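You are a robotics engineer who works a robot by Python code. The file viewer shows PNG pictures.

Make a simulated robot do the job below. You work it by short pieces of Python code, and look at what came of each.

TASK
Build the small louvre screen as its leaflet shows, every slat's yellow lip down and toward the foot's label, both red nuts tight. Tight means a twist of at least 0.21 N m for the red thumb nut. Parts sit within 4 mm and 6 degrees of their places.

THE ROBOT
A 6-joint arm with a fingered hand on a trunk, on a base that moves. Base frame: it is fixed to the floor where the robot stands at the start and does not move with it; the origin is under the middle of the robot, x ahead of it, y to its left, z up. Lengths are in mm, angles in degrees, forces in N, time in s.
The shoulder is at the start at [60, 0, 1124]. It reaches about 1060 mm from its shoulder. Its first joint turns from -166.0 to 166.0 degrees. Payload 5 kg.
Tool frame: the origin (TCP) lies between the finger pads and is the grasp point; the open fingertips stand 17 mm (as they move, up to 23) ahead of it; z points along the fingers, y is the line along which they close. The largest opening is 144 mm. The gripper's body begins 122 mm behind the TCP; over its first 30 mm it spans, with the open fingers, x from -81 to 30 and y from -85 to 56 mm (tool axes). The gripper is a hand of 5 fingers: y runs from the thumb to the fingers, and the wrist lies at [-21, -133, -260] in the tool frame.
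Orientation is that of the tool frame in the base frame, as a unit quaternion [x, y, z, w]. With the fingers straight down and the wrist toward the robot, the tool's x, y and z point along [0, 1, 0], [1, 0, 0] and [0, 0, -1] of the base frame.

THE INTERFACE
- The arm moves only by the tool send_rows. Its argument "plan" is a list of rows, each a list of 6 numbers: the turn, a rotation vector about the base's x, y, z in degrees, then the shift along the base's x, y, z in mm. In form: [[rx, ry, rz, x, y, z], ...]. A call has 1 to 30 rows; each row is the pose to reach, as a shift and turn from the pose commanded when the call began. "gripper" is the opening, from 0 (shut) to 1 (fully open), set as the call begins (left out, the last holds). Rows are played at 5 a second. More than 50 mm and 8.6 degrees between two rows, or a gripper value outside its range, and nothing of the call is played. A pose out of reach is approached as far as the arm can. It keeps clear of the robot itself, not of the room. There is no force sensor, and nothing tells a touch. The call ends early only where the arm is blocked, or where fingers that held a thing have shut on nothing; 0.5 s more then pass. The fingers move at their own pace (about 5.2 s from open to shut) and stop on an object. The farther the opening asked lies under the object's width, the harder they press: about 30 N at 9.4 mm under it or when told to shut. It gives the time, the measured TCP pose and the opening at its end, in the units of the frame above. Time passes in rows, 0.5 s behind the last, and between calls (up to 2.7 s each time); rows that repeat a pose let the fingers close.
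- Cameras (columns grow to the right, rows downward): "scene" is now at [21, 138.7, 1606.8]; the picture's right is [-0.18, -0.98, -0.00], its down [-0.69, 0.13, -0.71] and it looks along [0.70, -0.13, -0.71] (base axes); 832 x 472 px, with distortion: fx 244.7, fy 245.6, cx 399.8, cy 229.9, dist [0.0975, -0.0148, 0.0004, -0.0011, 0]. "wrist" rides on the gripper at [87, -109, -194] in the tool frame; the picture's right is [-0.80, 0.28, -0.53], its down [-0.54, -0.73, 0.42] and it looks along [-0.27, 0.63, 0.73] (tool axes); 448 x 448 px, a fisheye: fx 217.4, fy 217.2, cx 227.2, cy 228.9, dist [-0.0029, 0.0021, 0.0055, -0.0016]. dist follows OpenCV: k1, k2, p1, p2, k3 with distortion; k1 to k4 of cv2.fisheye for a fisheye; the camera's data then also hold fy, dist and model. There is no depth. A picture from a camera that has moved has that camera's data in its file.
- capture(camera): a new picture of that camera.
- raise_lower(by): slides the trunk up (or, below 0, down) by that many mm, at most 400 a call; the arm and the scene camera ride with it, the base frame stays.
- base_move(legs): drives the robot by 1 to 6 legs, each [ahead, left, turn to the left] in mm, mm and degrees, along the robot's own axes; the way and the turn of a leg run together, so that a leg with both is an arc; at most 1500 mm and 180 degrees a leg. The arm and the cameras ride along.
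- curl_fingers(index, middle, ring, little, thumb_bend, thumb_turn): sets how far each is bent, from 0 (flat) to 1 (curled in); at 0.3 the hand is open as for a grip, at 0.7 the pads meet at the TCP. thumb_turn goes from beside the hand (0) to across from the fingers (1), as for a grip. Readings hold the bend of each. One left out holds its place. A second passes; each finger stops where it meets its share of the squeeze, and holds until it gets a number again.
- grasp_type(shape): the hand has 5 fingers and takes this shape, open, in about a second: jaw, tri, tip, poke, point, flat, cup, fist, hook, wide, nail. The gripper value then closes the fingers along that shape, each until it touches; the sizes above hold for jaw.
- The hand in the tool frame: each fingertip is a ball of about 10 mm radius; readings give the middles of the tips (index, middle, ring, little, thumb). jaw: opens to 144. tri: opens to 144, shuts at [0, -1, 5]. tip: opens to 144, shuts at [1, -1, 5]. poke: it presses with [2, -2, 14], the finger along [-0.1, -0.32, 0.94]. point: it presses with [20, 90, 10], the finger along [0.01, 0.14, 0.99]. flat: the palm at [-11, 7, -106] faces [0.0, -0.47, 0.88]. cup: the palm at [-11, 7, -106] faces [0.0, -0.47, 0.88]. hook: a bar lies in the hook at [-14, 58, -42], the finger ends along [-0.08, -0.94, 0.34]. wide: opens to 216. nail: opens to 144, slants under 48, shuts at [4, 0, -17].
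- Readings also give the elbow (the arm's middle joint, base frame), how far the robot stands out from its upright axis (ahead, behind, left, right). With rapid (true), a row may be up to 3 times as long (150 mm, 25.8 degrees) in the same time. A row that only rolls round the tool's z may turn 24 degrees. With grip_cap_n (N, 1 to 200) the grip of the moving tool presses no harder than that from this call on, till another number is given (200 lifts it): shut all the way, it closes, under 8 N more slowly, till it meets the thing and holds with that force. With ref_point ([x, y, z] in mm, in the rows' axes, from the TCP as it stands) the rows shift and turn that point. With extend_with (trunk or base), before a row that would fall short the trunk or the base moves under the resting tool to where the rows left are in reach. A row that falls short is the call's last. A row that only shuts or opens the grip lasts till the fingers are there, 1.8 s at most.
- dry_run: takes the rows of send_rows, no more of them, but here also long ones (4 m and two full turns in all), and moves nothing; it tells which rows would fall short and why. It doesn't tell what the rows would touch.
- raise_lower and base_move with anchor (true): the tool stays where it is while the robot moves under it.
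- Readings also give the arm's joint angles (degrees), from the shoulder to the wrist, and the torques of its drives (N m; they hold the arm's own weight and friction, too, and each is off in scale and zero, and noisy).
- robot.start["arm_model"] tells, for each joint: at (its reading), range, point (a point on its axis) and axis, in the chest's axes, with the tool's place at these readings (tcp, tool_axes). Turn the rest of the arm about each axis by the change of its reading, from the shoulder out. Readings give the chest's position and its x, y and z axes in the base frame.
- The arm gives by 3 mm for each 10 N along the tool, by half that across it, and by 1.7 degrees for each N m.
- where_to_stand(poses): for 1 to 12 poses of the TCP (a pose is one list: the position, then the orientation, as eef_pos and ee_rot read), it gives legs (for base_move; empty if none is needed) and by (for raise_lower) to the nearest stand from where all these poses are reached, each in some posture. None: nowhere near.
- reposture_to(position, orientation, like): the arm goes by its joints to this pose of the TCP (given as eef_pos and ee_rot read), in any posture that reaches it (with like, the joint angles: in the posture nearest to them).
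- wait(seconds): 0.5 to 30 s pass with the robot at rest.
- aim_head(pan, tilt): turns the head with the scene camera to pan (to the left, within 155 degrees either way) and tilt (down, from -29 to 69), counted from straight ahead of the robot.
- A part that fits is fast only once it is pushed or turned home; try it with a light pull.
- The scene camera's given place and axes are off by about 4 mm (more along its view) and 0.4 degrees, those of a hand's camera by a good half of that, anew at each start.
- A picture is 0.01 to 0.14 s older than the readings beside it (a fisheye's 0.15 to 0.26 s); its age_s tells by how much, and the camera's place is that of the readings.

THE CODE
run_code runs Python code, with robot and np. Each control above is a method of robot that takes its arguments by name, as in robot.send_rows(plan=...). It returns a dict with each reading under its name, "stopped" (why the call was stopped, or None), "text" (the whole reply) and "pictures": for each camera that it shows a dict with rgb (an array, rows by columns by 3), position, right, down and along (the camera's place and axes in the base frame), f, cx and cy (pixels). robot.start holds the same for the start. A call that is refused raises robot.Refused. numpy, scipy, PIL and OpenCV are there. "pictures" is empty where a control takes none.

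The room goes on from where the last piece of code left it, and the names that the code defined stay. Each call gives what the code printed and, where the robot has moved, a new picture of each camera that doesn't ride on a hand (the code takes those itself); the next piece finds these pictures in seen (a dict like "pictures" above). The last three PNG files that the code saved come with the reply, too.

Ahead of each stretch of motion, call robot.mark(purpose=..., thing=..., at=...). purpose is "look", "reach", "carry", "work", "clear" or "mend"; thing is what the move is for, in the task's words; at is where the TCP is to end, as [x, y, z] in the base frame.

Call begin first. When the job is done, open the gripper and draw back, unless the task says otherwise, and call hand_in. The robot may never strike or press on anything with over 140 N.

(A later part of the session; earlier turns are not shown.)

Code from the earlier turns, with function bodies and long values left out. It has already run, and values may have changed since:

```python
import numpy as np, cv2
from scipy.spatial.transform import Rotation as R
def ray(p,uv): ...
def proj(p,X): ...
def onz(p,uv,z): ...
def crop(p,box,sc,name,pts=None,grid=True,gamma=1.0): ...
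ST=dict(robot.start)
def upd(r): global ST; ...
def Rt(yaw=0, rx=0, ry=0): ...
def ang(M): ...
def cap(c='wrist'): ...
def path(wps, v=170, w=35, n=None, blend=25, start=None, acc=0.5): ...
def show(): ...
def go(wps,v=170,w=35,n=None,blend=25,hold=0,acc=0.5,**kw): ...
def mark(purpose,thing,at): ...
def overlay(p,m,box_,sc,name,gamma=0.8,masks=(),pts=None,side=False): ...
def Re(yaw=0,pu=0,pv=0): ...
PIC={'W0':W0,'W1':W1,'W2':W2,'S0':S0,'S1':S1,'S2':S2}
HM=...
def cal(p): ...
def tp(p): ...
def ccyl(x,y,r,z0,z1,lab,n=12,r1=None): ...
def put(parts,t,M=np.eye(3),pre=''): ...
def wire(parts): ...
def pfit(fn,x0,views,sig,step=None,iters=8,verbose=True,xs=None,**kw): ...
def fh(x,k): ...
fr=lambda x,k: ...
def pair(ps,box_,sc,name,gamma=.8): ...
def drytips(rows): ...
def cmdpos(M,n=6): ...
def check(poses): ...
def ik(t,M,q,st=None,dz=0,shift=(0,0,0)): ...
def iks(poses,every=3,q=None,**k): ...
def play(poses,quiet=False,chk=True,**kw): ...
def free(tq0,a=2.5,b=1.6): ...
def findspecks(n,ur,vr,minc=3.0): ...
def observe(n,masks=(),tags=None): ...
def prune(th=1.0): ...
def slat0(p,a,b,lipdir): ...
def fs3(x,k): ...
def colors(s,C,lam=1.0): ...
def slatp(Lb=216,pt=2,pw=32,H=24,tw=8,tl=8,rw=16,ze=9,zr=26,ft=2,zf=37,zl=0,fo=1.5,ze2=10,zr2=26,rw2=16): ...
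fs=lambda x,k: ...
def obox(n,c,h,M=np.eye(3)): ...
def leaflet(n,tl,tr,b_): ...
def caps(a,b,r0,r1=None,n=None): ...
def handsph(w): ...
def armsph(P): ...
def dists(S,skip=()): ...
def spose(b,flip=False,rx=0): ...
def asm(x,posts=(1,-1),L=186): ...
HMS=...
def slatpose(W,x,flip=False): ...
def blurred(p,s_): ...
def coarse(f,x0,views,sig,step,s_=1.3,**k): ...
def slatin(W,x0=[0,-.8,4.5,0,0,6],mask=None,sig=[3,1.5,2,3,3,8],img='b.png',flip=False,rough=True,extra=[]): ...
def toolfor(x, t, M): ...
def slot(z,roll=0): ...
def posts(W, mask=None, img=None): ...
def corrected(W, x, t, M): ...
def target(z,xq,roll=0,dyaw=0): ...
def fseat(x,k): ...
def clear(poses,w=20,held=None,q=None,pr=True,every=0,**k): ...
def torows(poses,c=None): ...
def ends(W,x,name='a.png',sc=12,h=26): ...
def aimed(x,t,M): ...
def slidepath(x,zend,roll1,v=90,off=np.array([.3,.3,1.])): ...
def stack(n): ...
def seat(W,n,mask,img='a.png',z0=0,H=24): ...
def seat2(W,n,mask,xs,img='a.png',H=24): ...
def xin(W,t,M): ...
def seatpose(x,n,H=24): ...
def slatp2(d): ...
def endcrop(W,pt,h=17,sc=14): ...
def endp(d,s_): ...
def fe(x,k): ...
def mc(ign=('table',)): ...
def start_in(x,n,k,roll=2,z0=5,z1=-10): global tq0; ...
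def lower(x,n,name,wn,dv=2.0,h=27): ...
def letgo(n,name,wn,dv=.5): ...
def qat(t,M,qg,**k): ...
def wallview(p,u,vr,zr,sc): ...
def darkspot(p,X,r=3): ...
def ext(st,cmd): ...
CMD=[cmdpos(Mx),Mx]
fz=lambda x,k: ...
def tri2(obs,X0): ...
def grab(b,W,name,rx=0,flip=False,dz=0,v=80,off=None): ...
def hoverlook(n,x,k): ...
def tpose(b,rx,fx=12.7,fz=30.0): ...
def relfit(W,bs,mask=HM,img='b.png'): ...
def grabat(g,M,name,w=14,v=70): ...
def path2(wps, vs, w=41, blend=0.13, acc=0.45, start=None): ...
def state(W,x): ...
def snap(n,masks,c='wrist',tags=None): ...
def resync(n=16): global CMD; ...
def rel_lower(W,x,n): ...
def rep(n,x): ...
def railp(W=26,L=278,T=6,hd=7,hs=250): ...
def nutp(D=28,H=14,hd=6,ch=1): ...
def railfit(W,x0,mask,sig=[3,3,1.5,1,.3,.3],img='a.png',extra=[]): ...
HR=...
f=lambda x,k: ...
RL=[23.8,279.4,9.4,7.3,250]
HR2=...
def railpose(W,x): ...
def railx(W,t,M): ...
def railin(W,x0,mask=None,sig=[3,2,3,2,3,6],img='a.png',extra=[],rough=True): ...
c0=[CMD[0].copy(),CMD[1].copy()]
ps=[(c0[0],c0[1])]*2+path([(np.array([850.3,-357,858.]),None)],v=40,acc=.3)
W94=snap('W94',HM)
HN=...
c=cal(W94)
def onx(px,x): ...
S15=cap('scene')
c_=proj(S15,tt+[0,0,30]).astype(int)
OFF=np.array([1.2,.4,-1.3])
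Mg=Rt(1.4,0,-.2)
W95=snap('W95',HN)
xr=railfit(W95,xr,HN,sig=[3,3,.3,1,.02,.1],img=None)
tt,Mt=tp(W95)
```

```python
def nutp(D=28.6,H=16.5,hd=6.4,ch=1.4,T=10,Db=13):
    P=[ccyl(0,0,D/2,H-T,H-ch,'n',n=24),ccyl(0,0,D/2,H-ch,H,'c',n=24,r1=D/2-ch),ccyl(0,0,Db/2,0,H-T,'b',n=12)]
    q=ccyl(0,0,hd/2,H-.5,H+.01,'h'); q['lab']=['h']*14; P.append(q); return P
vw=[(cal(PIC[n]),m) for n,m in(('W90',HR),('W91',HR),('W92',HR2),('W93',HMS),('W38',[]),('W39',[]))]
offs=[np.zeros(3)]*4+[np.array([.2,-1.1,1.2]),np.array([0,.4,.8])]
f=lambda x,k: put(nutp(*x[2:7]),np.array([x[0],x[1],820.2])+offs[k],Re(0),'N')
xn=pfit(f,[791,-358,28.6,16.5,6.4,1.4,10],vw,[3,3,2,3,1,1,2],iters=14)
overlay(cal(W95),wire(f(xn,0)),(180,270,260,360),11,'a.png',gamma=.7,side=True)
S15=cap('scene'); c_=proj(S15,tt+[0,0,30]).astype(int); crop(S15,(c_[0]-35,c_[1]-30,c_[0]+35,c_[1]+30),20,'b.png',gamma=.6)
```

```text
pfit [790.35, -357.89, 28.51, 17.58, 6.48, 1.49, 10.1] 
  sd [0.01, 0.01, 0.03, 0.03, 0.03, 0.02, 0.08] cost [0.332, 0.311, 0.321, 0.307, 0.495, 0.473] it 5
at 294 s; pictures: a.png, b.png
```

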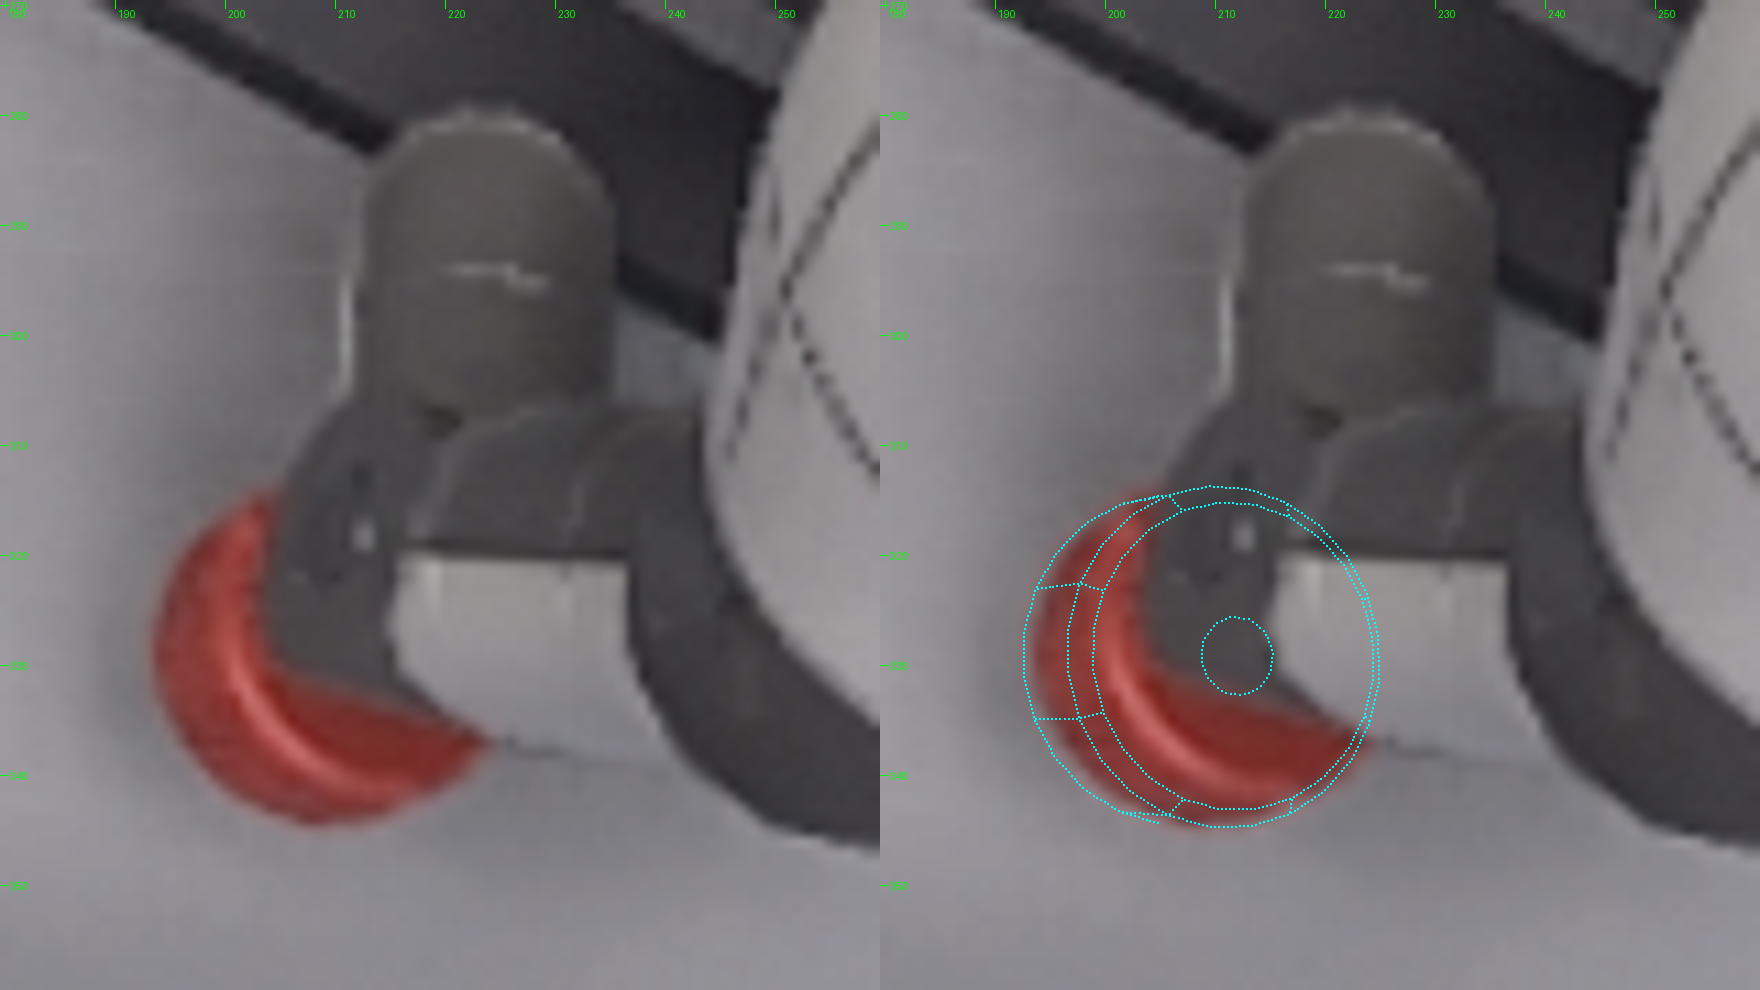

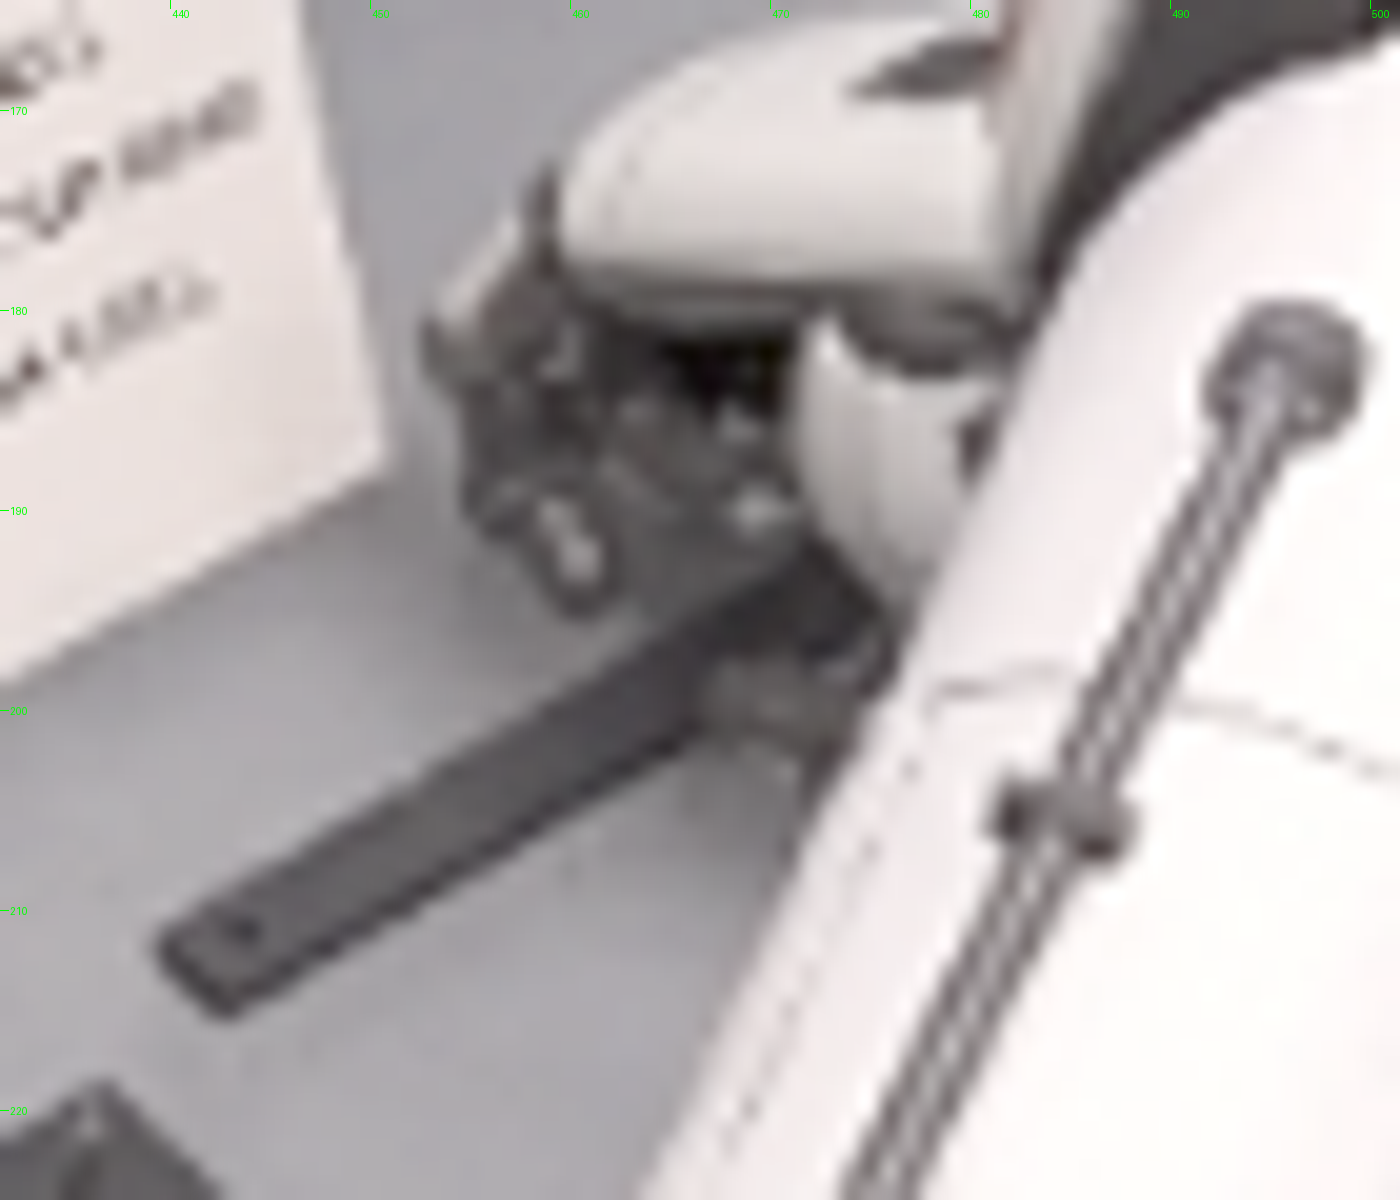

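```python
NT=list(xn[2:7]); N1=np.array([xn[0],xn[1],820.2])
HT=[[(226,250),(232,230),(250,200),(290,165),(448,240),(448,400),(350,300),(335,296),(310,320),(278,343),(262,349),(245,346),(230,340),(224,338),(214,334),(203,331),(202,322),(204,313),(209,306),(210,288),(215,279),(226,277),(234,284),(237,305),(243,305),(244,280),(250,273),(244,265),(236,258)]]
def f(x,k):
    M=R.from_rotvec([x[3],x[4],0],degrees=True).as_matrix(); top=N1+[0,0,NT[1]]+x[:3]
    return put(nutp(*NT),top-M@[0,0,NT[1]],M,'N')
for a0 in(5,12,20,28):
    x=pfit(f,[a0*.2,0,0.5,0,a0],[(cal(W95),HT)],[3,3,.7,6,10],step=[.3,.3,.3,1.5,1.5],iters=20)
pfit.V[0].img().save('a.png')
tt,Mt=tp(W95); tips=np.array(ST['fingertips'])[[0,4]]@Mt.T+tt; print(tips)
print(proj(S15,tips),proj(S15,np.array([tips[1]+d for d in([10,0,0],[0,10,0],[0,0,-10])]))-proj(S15,tips[1]))
overlay(cal(S15),wire(put(railp(*RL),xr[:3],Re(xr[3]))),(430,165,490,222),24,'b.png',gamma=.6,pts=proj(cal(S15),tips))
```

```text
pfit [1.2, 0.53, 0.99, -8.12, 5.03] 
  sd [0.1, 0.11, 0.25, 0.63, 0.72] cost [0.604] it 6
pfit [2.2, -0.09, 0.68, 1.04, 17.65] 
  sd [0.05, 0.1, 0.21, 0.42, 0.34] cost [0.473] it 7
pfit [2.16, 0.01, 0.96, 0.84, 17.48] 
  sd [0.05, 0.09, 0.18, 0.41, 0.32] cost [0.485] it 14
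pfit [3.3, -0.42, -0.02, 2.86, 27.11] 
  sd [0.09, 0.13, 0.27, 0.84, 0.73] cost [0.727] it 19
[[ 879.47 -352.69  838.3 ]
 [ 827.37 -352.82  840.81]]
[[462.27 195.13]
 [470.94 201.75]] [[-1.67 -1.38]
 [-1.74  0.97]
 [-0.54  1.65]]
at 294 s; pictures: a.png, b.png
```

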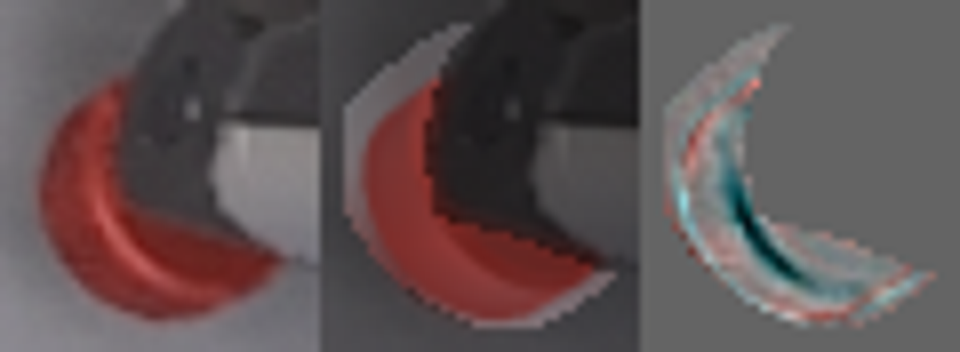

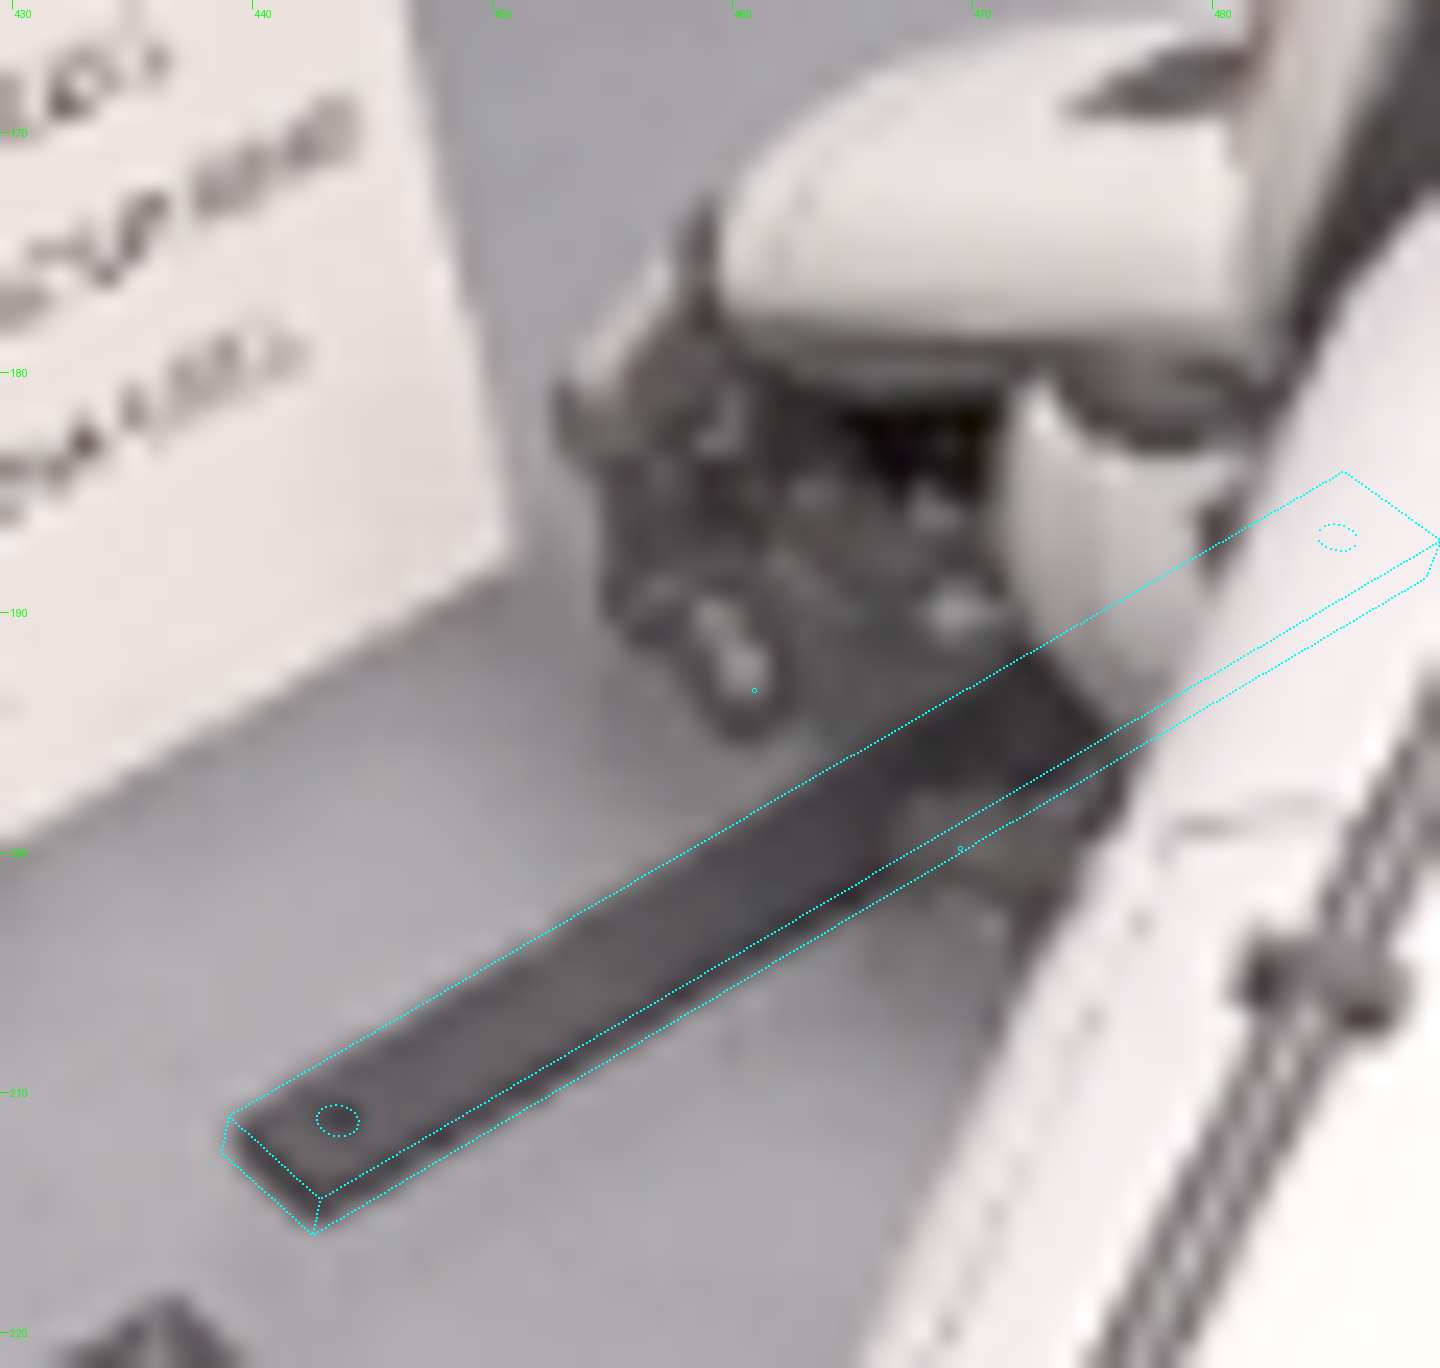

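```python
OFF=np.array([1.,.4,-.9])
P_=[(854.5,822),(856.5,823.3),(860.5,823.3),(865,822.7),(869.5,821.2),(872.5,820),(873.5,819.5),(873.5,819.5)]
play([(np.array([u,-355.4+(u-853.5)*.025,z])-OFF,Mg) for u,z in P_])
W96=snap('W96',HT)
xr=railfit(W96,xr+[19,.5,0,0,0,0],HT,sig=[6,3,.3,2,.02,.1]); tt,Mt=tp(W96); print('true',tt,ang(Mt),'off',tt-CMD[0])
crop(W96,(90,150,340,380),7,'b.png',gamma=.7)
```

```text
t 295.5 pos [ 873.48 -355.13  823.1 ] ang [1.35, 0.09, 0.07] cmd [ 872.5 -355.3  820.4] [1.4, 0.0, -0.2] w 31.7 stop None
  q [62.4, 53.2, 0.0, 74.6, 34.8, 53.4, -111.7] tq [1.54, -34.42, 0.1, -14.84, 1.32, 0.36, -0.37] chest z 1124.8
  tips [[2.3, 25.9, -15.5], [-12.1, -5.9, -66.4], [-35.2, -10.4, -77.9], [-51.4, -12.4, -88.2], [3.5, -26.9, -18.3]] [0.71, 0.93, 0.95, 0.96, 0.48, 1.0]
{'o': 53, 'oo': 33}
W96 86 dx [-1.36, -0.1, -0.49, -0.0, -0.11, 0.09] med 0.08
pfit [874.05, -350.46, 820.09, 1.38, -0.37, -0.52] 
  sd [0.08, 0.14, 0.14, 0.02, 0.02, 0.1] cost [0.138] it 6
true [ 871.86 -354.87  822.72] [1.44 0.03 0.06] off [-0.64  0.43  2.32]
at 296 s; pictures: scene, a.png, b.png
```

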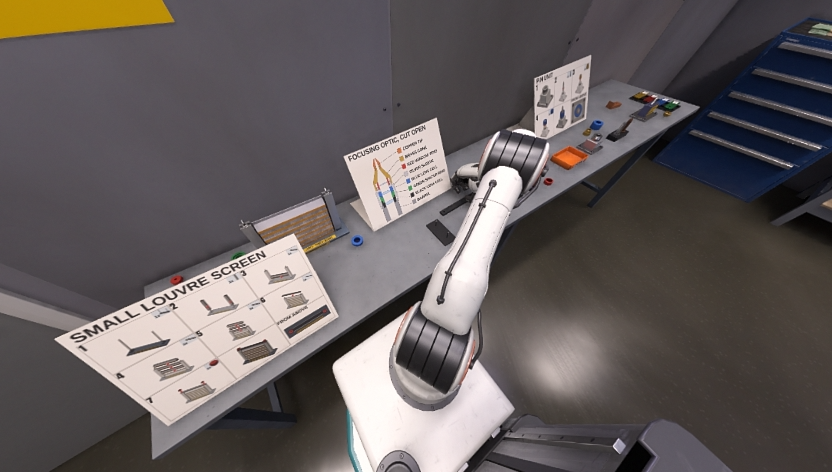

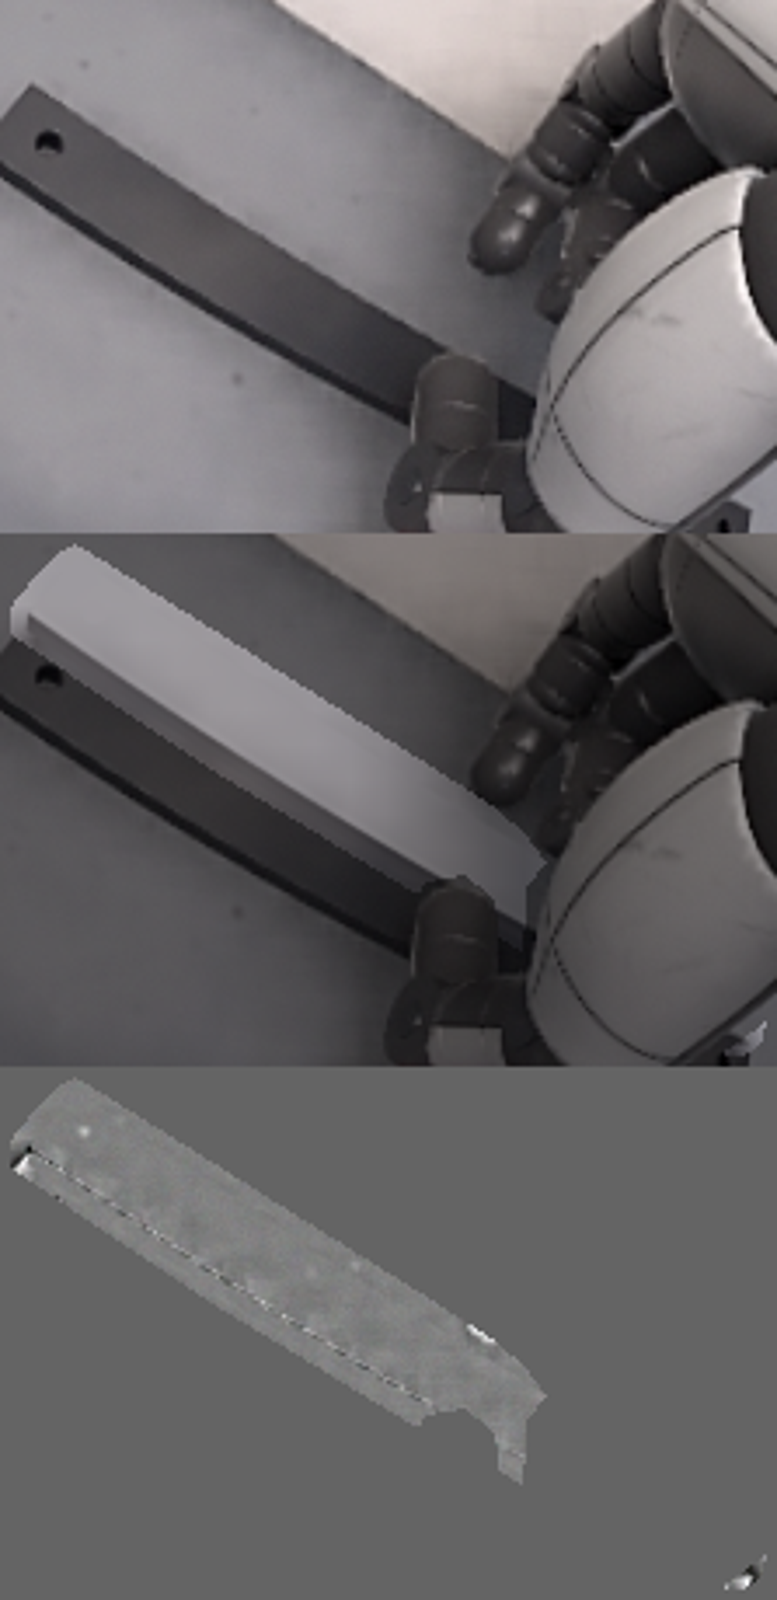

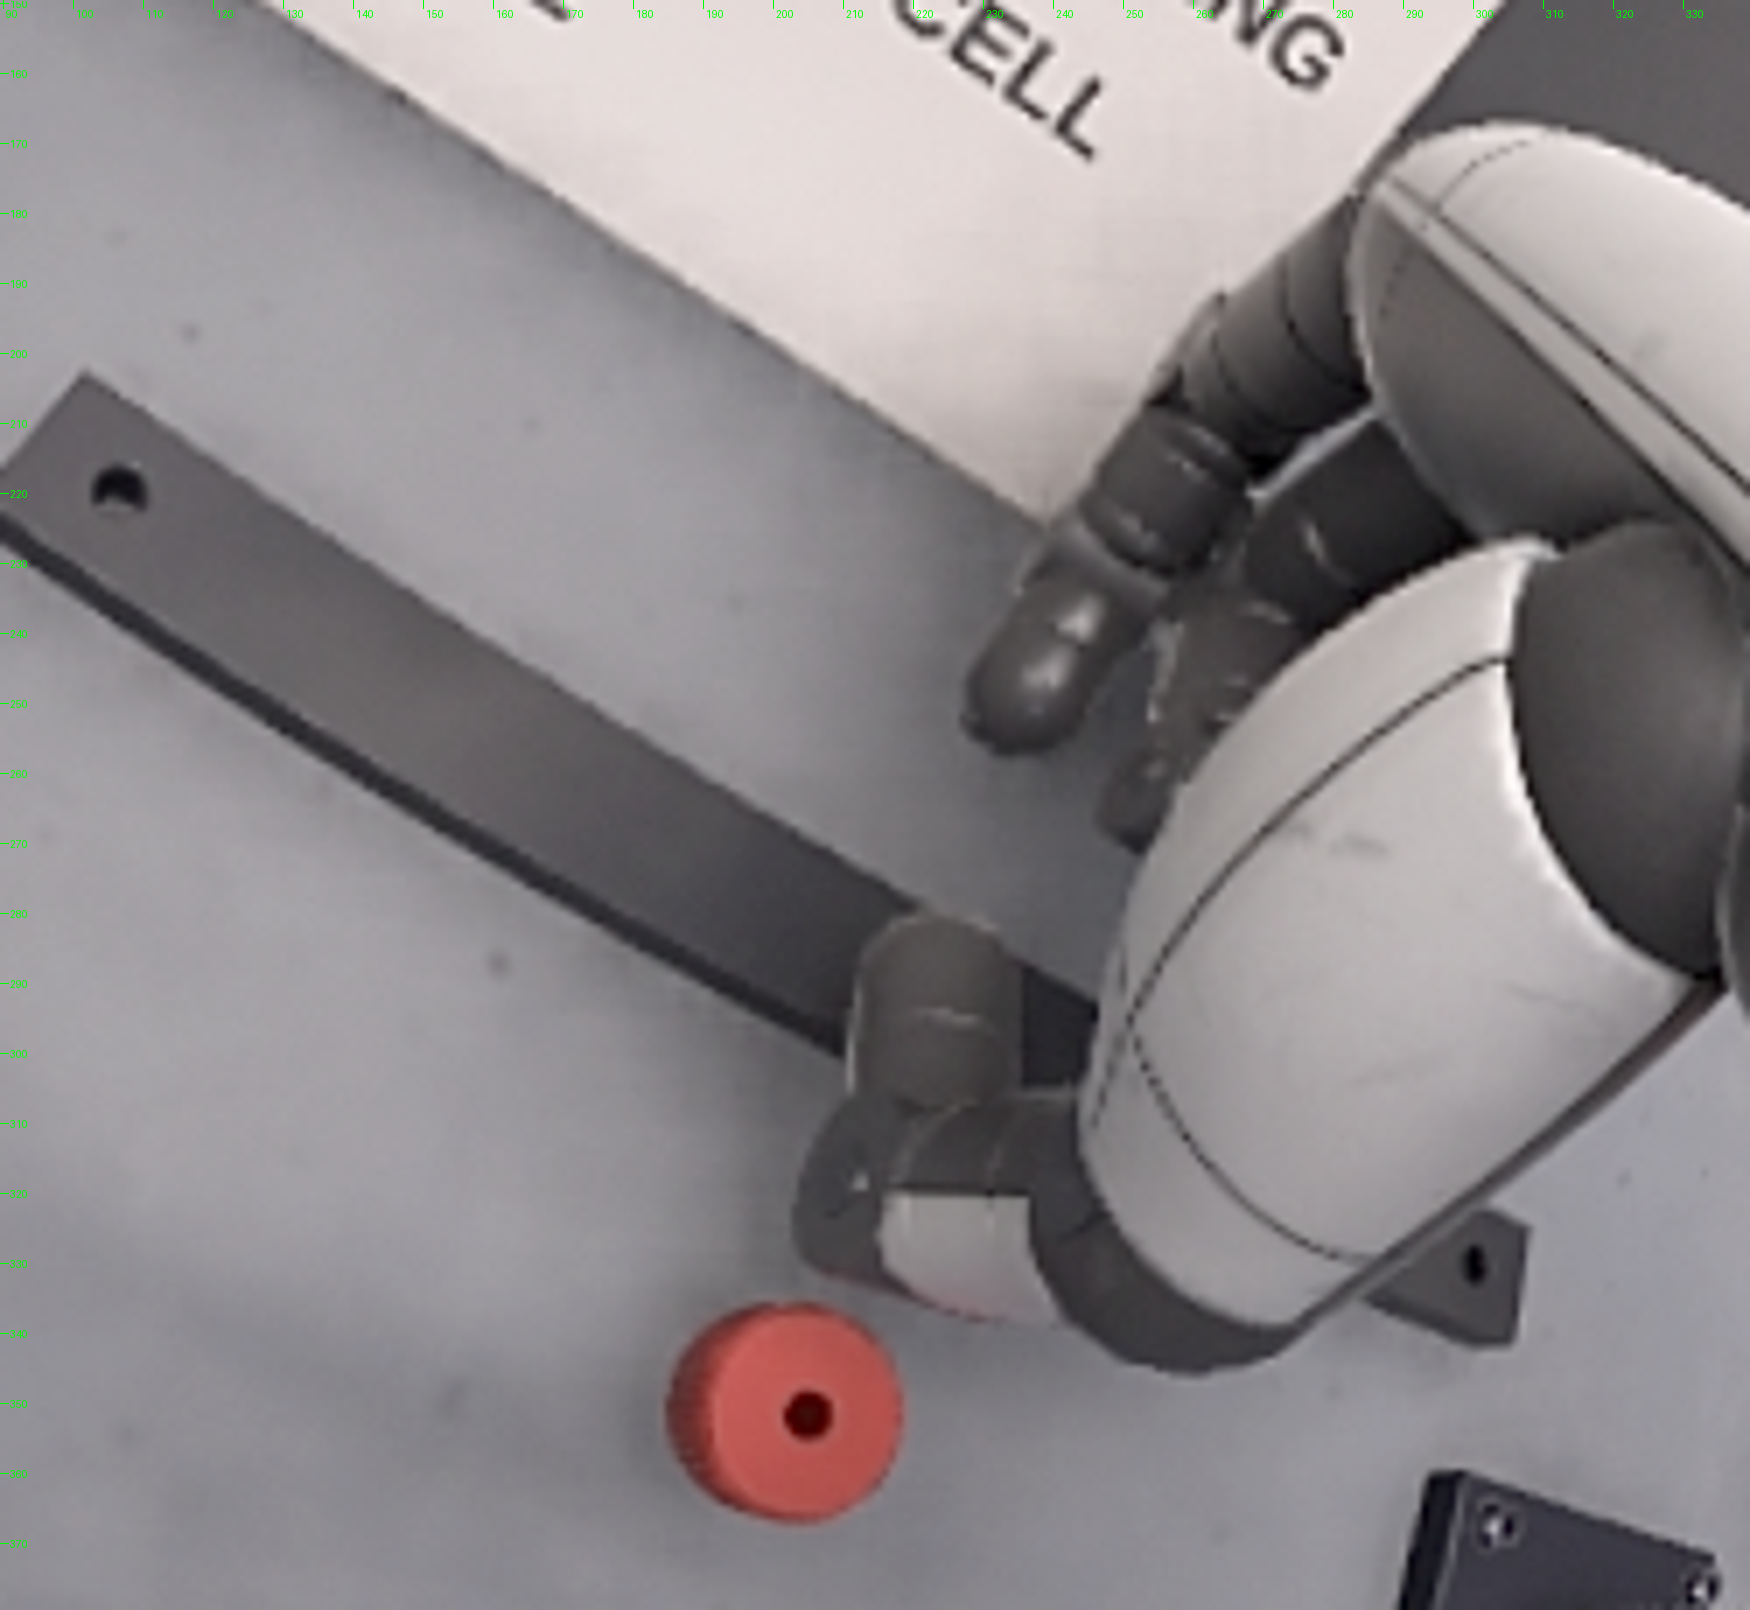

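```python
HT=[[(226,250),(232,230),(250,200),(290,165),(448,240),(448,400),(350,300),(335,295),(310,317),(278,340),(262,347),(245,344),(230,340),(224,338),(214,334),(203,331),(202,322),(204,313),(209,306),(210,288),(215,279),(226,277),(234,284),(237,305),(243,305),(244,280),(250,273),(244,265),(236,258)]]
xr=railfit(W96,[850.3,-352.5,820,1.45,-.37,-.5],HT,sig=[3,3,.3,2,.02,.1],img=None)
xn=pfit(lambda x,k: put(nutp(*NT),x[:3],Re(0),'N'),N1,[(cal(W96),HT)],[3,3,.3],iters=14); N1=xn.copy()
print('leaflet corner',onz(cal(W94),[229,226],822),onz(cal(W95),[243.7,215.7],822),tri2(cal(W94),[229,226],cal(W95),[243.7,215.7]) if True else '')
tt,Mt=tp(W96); c=cal(W96)
for nm,px in(('index tip',(235.5,248.5)),('DIP',(246,232)),('PIP',(261,209)),('thumb tip',(223.5,291)),('thumb IP',(222,319))):
    print(nm,[onx(px,x).round(1).tolist() for x in(-1,3,7,11)])
```

```text
pfit [850.35, -352.45, 819.88, 1.46, -0.36, -0.39] 
  sd [0.02, 0.03, 0.04, 0.01, 0.02, 0.08] cost [0.156] it 1
pfit [786.97, -358.32, 820.06] 
  sd [0.03, 0.06, 0.12] cost [0.341] it 5
Traceback (most recent call last):
  File "code178", line 4, in <module>
    print('leaflet corner',onz(cal(W94),[229,226],822),onz(cal(W95),[243.7,215.7],822),tri2(cal(W94),[229,226],cal(W95),[243.7,215.7]) if True else '')
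                                                                                       ~~~~^^^^^^^^^^^^^^^^^^^^^^^^^^^^^^^^^^^^^^^^^^^
TypeError: tri2() takes 2 positional arguments but 4 were given
at 296 s; pictures: none, as the robot has not moved
```

```python
print('leaflet corner',onz(cal(W94),[229,226],822),onz(cal(W95),[243.7,215.7],822),onz(cal(W94),[229,226],828),onz(cal(W95),[243.7,215.7],828))
tt,Mt=tp(W96); c=cal(W96)
for nm,px in(('index tip',(235.5,248.5)),('DIP',(246,232)),('PIP',(261,209)),('thumb tip',(223.5,291)),('thumb IP',(222,319))):
    print(nm,[onx(px,x).round(1).tolist() for x in(-1,3,7,11)])
```

```text
leaflet corner [ 943.13 -352.82  822.  ] [ 943.44 -353.54  822.  ] [ 937.69 -350.76  828.  ] [ 937.23 -351.03  828.  ]
index tip [[-1.0, 33.1, -5.5], [3.0, 26.6, -14.0], [7.0, 20.0, -22.6], [11.0, 13.5, -31.2]]
DIP [[-1.0, 51.2, -18.2], [3.0, 43.9, -26.2], [7.0, 36.5, -34.2], [11.0, 29.1, -42.2]]
PIP [[-1.0, 76.3, -37.7], [3.0, 67.8, -44.8], [7.0, 59.2, -51.9], [11.0, 50.7, -58.9]]
thumb tip [[-1.0, -22.6, -10.9], [3.0, -26.6, -19.2], [7.0, -30.5, -27.5], [11.0, -34.4, -35.9]]
thumb IP [[-1.0, -54.1, -26.0], [3.0, -56.6, -33.6], [7.0, -59.0, -41.2], [11.0, -61.4, -48.9]]
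at 296 s; pictures: none, as the robot has not moved
```

```python
OFF=np.array([.4,.4,-.7])
a_=np.array([850.6,-330.5,827.]); 
ps=path2([(CMD[0]+[-1,1,7.5],Mg),(a_-OFF,Mg),(a_-[0,0,12]-OFF,Mg)],[30,70,30],blend=.08,acc=.3)
play(ps,gripper=38/144)
W97=snap('W97',HT)
xr=railfit(W97,xr,HT,sig=[3,3,.3,2,.02,.1],img=None); tt,Mt=tp(W97); print('true',tt,ang(Mt),'off',tt-CMD[0])
crop(W97,(90,150,340,380),7,'b.png',gamma=.7)
```

```text
t 297.3 pos [ 852.2 -330.6  817.6] ang [1.35, 0.0, 0.0] cmd [ 850.2 -330.9  815.7] [1.4, 0.0, -0.2] w 37.4 stop None
  q [63.2, 49.2, 0.0, 83.2, 39.3, 50.6, -116.5] tq [1.26, -35.71, 0.14, -15.5, 1.47, 0.74, -0.31] chest z 1124.7
  tips [[2.9, 28.8, -16.2], [-12.1, -5.9, -66.4], [-35.2, -10.4, -77.9], [-51.4, -12.4, -88.2], [2.2, -31.7, -17.5]] [0.7, 0.93, 0.95, 0.96, 0.48, 1.0]
{'o': 59, 'oo': 36, 's': 1}
W97 96 dx [0.19, -0.55, -0.14, -0.04, 0.1, 0.06] med 0.073
pfit [850.28, -352.59, 819.96, 1.42, -0.34, -0.44] 
  sd [0.03, 0.02, 0.04, 0.01, 0.02, 0.07] cost [0.195] it 2
true [ 851.21 -330.36  818.88] [ 1.38 -0.06  0.05] off [1.01 0.54 3.18]
at 297 s; pictures: scene, b.png
```

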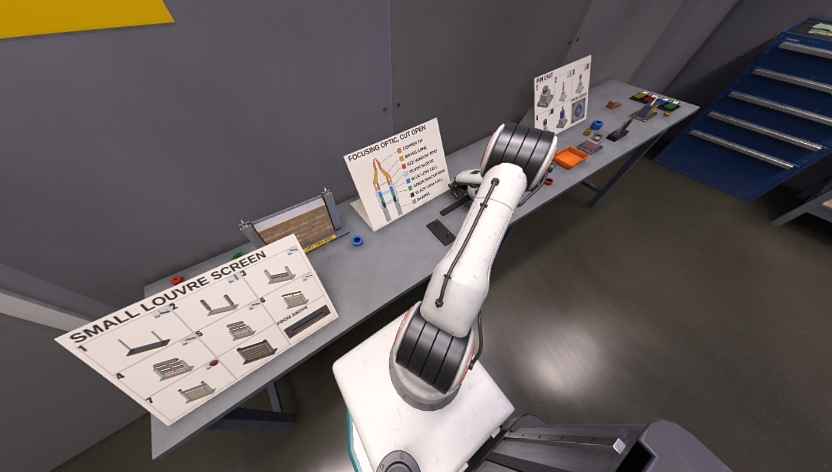

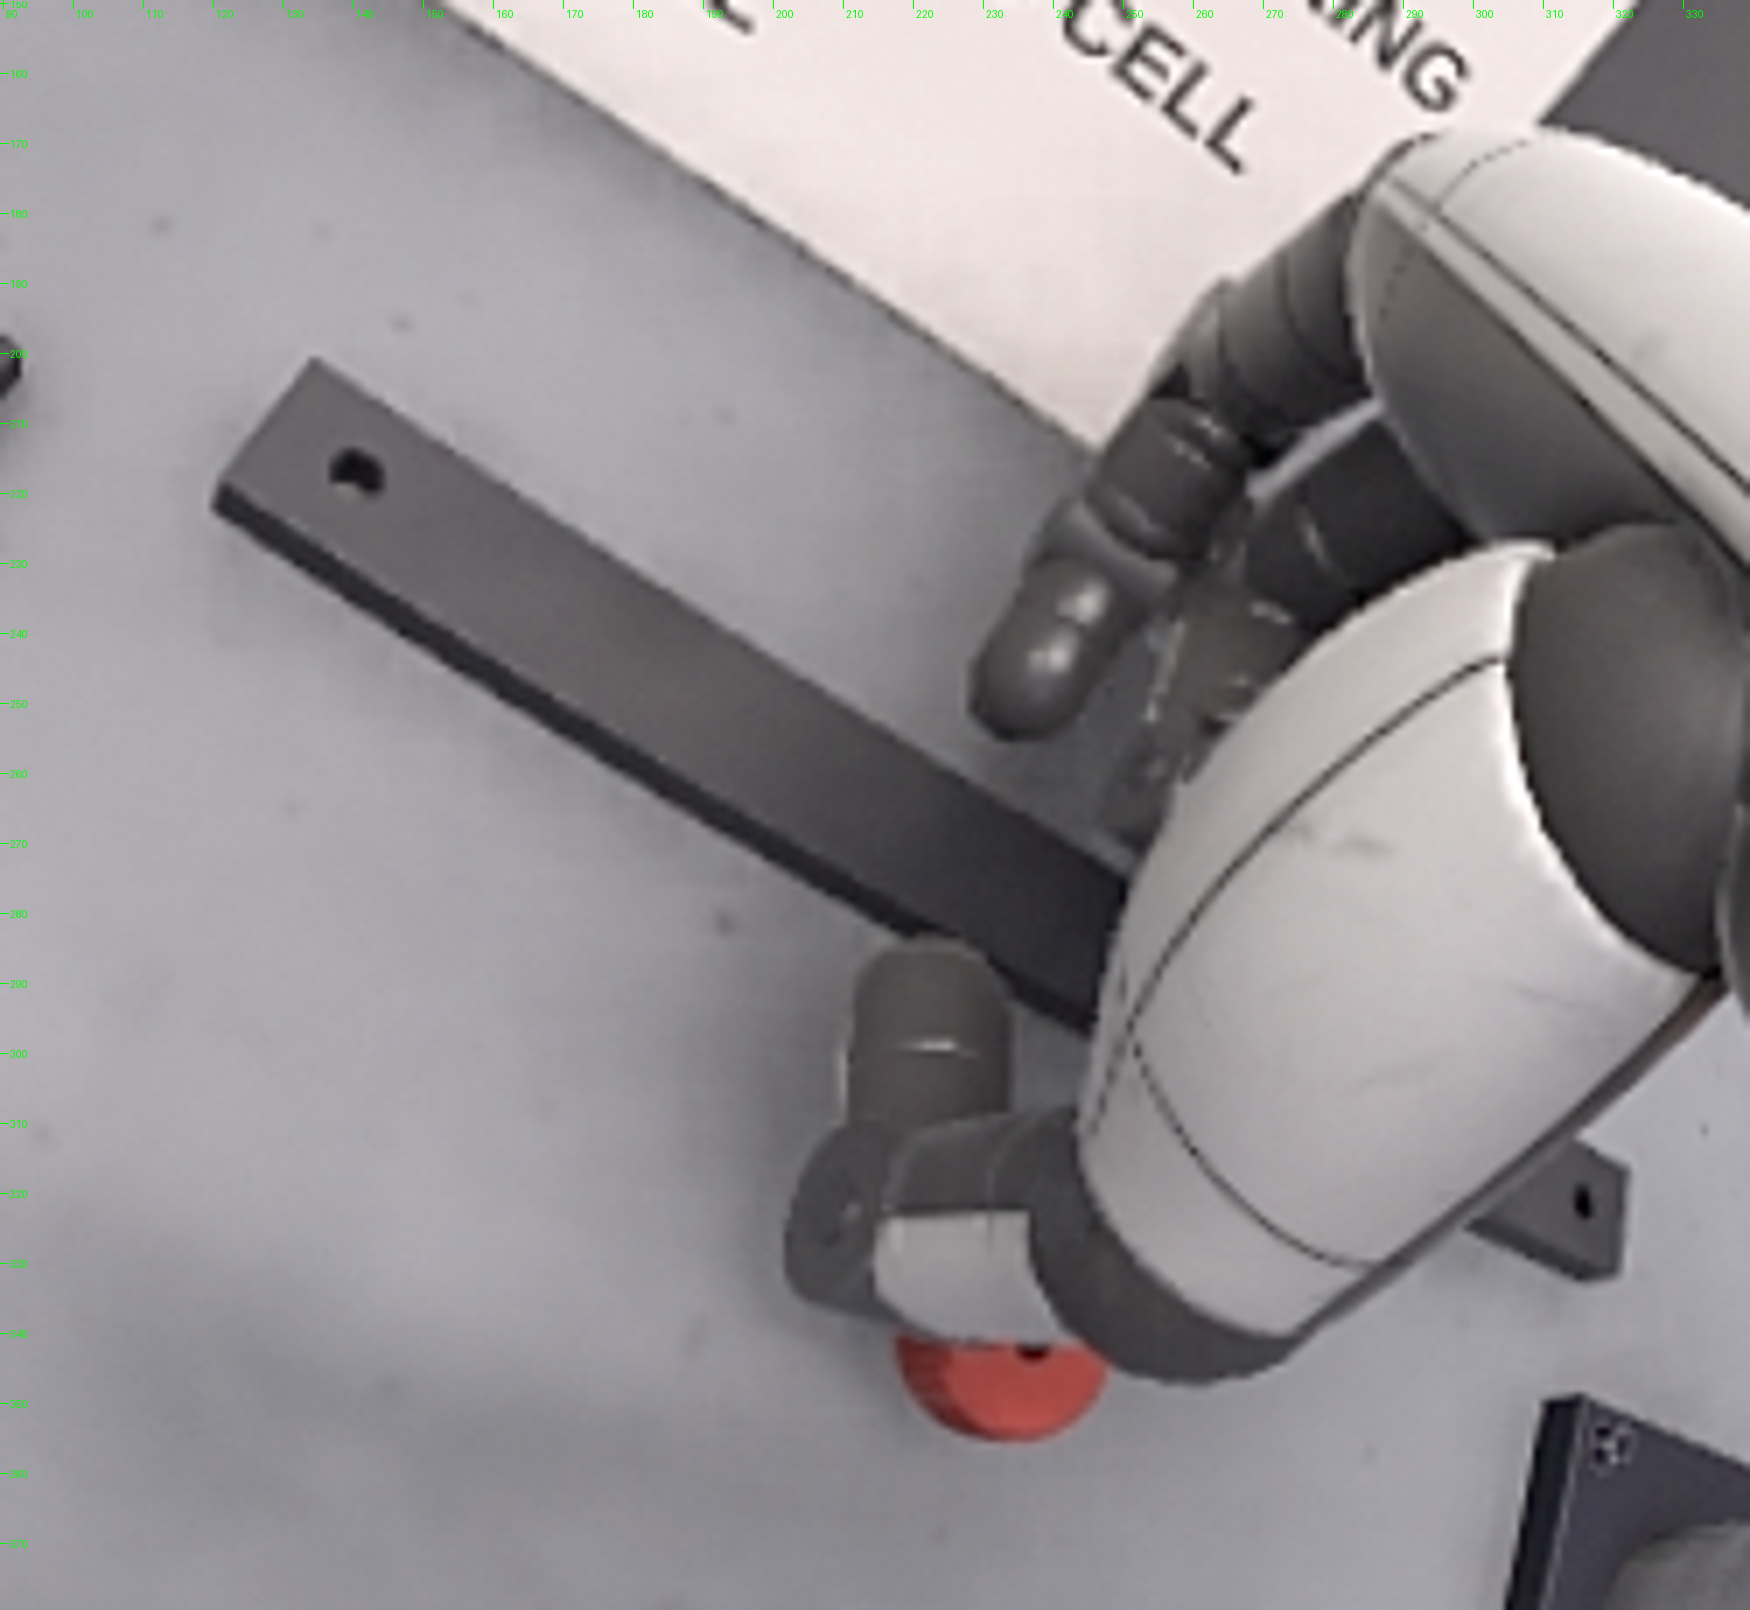

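```python
W98=snap('W98',HT)
xr=railfit(W98,xr,HT,sig=[3,3,.3,2,.02,.1],img=None); tt,Mt=tp(W98); print('true',tt,ang(Mt),'off',tt-CMD[0]); show()
r=robot.capture(camera='scene'); print(r['text'][:900])
```

```text
{'o': 59, 'oo': 36, 's': 1}
W98 96 dx [0.13, -0.52, -0.09, -0.03, 0.11, 0.06] med 0.076
pfit [850.29, -352.58, 819.96, 1.42, -0.33, -0.45] 
  sd [0.03, 0.03, 0.04, 0.01, 0.02, 0.08] cost [0.17] it 2
true [ 851.25 -330.35  818.83] [ 1.38 -0.08  0.05] off [1.05 0.55 3.13]
t 297.3 pos [ 852.2 -330.6  817.6] ang [1.35, 0.0, 0.0] cmd [ 850.2 -330.9  815.7] [1.4, 0.0, -0.2] w 37.4 stop None
  q [63.2, 49.2, 0.0, 83.2, 39.3, 50.6, -116.5] tq [1.26, -35.71, 0.14, -15.5, 1.47, 0.74, -0.31] chest z 1124.7
  tips [[2.9, 28.8, -16.2], [-12.1, -5.9, -66.4], [-35.2, -10.4, -77.9], [-51.4, -12.4, -88.2], [2.2, -31.7, -17.5]] [0.7, 0.93, 0.95, 0.96, 0.48, 1.0]
taken
at 297 s; pictures: none, as the robot has not moved
```

```python
HT2=[[(226,250),(232,230),(250,200),(290,165),(448,240),(448,400),(350,300),(335,295),(310,318),(278,341),(262,349),(247,346),(244,342),(230,342.5),(218,340),(203,336),(200,328),(204,313),(209,306),(210,288),(215,281),(226,280),(234,286),(237,305),(243,305),(244,280),(250,273),(244,265),(236,258)]]
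x=pfit(f,[0,0,0,0,0],[(cal(W98),HT2)],[3,3,.7,6,10],step=[.3,.3,.3,1.5,1.5],iters=20)
c0=[CMD[0].copy(),CMD[1].copy()]
go([(c0[0]+[27,.3,1.],Rt(-1,0,-.2))],v=35,acc=.3,hold=1,gripper=34/144)
W99=snap('W99',HT)
overlay(cal(W99),wire(put(railp(*RL),xr[:3]+[19,0,0],Re(-4))),(80,150,340,380),7,'b.png',gamma=.7)
tt,Mt=tp(W99); print('true',tt,ang(Mt),'off',tt-CMD[0])
```

```text
pfit [-0.43, 0.39, 0.78, 2.22, -1.04] 
  sd [0.08, 0.14, 0.23, 0.65, 0.48] cost [0.349] it 12
t 299.0 pos [ 877.62 -330.41  816.6 ] ang [-0.69, 0.21, -0.27] cmd [ 877.2 -330.6  816.7] [-1.0, 0.0, -0.2] w 34.7 stop None
  q [60.8, 50.1, 0.0, 81.4, 39.8, 47.8, -111.6] tq [1.84, -36.68, 0.22, -15.89, 1.54, 0.56, -0.32] chest z 1124.7
  tips [[3.5, 27.3, -15.7], [-12.1, -5.9, -66.4], [-34.7, -10.6, -78.9], [-51.4, -12.4, -88.2], [3.6, -29.5, -17.4]] [0.71, 0.93, 0.95, 0.96, 0.48, 1.0]
{'o': 53, 'oo': 33, 's': 1}
W99 87 dx [-1.55, -0.51, 0.08, -0.01, -0.03, 0.04] med 0.076
true [ 877.33 -330.15  817.21] [-0.74  0.16 -0.2 ] off [0.13 0.45 0.51]
at 299 s; pictures: scene, b.png
```

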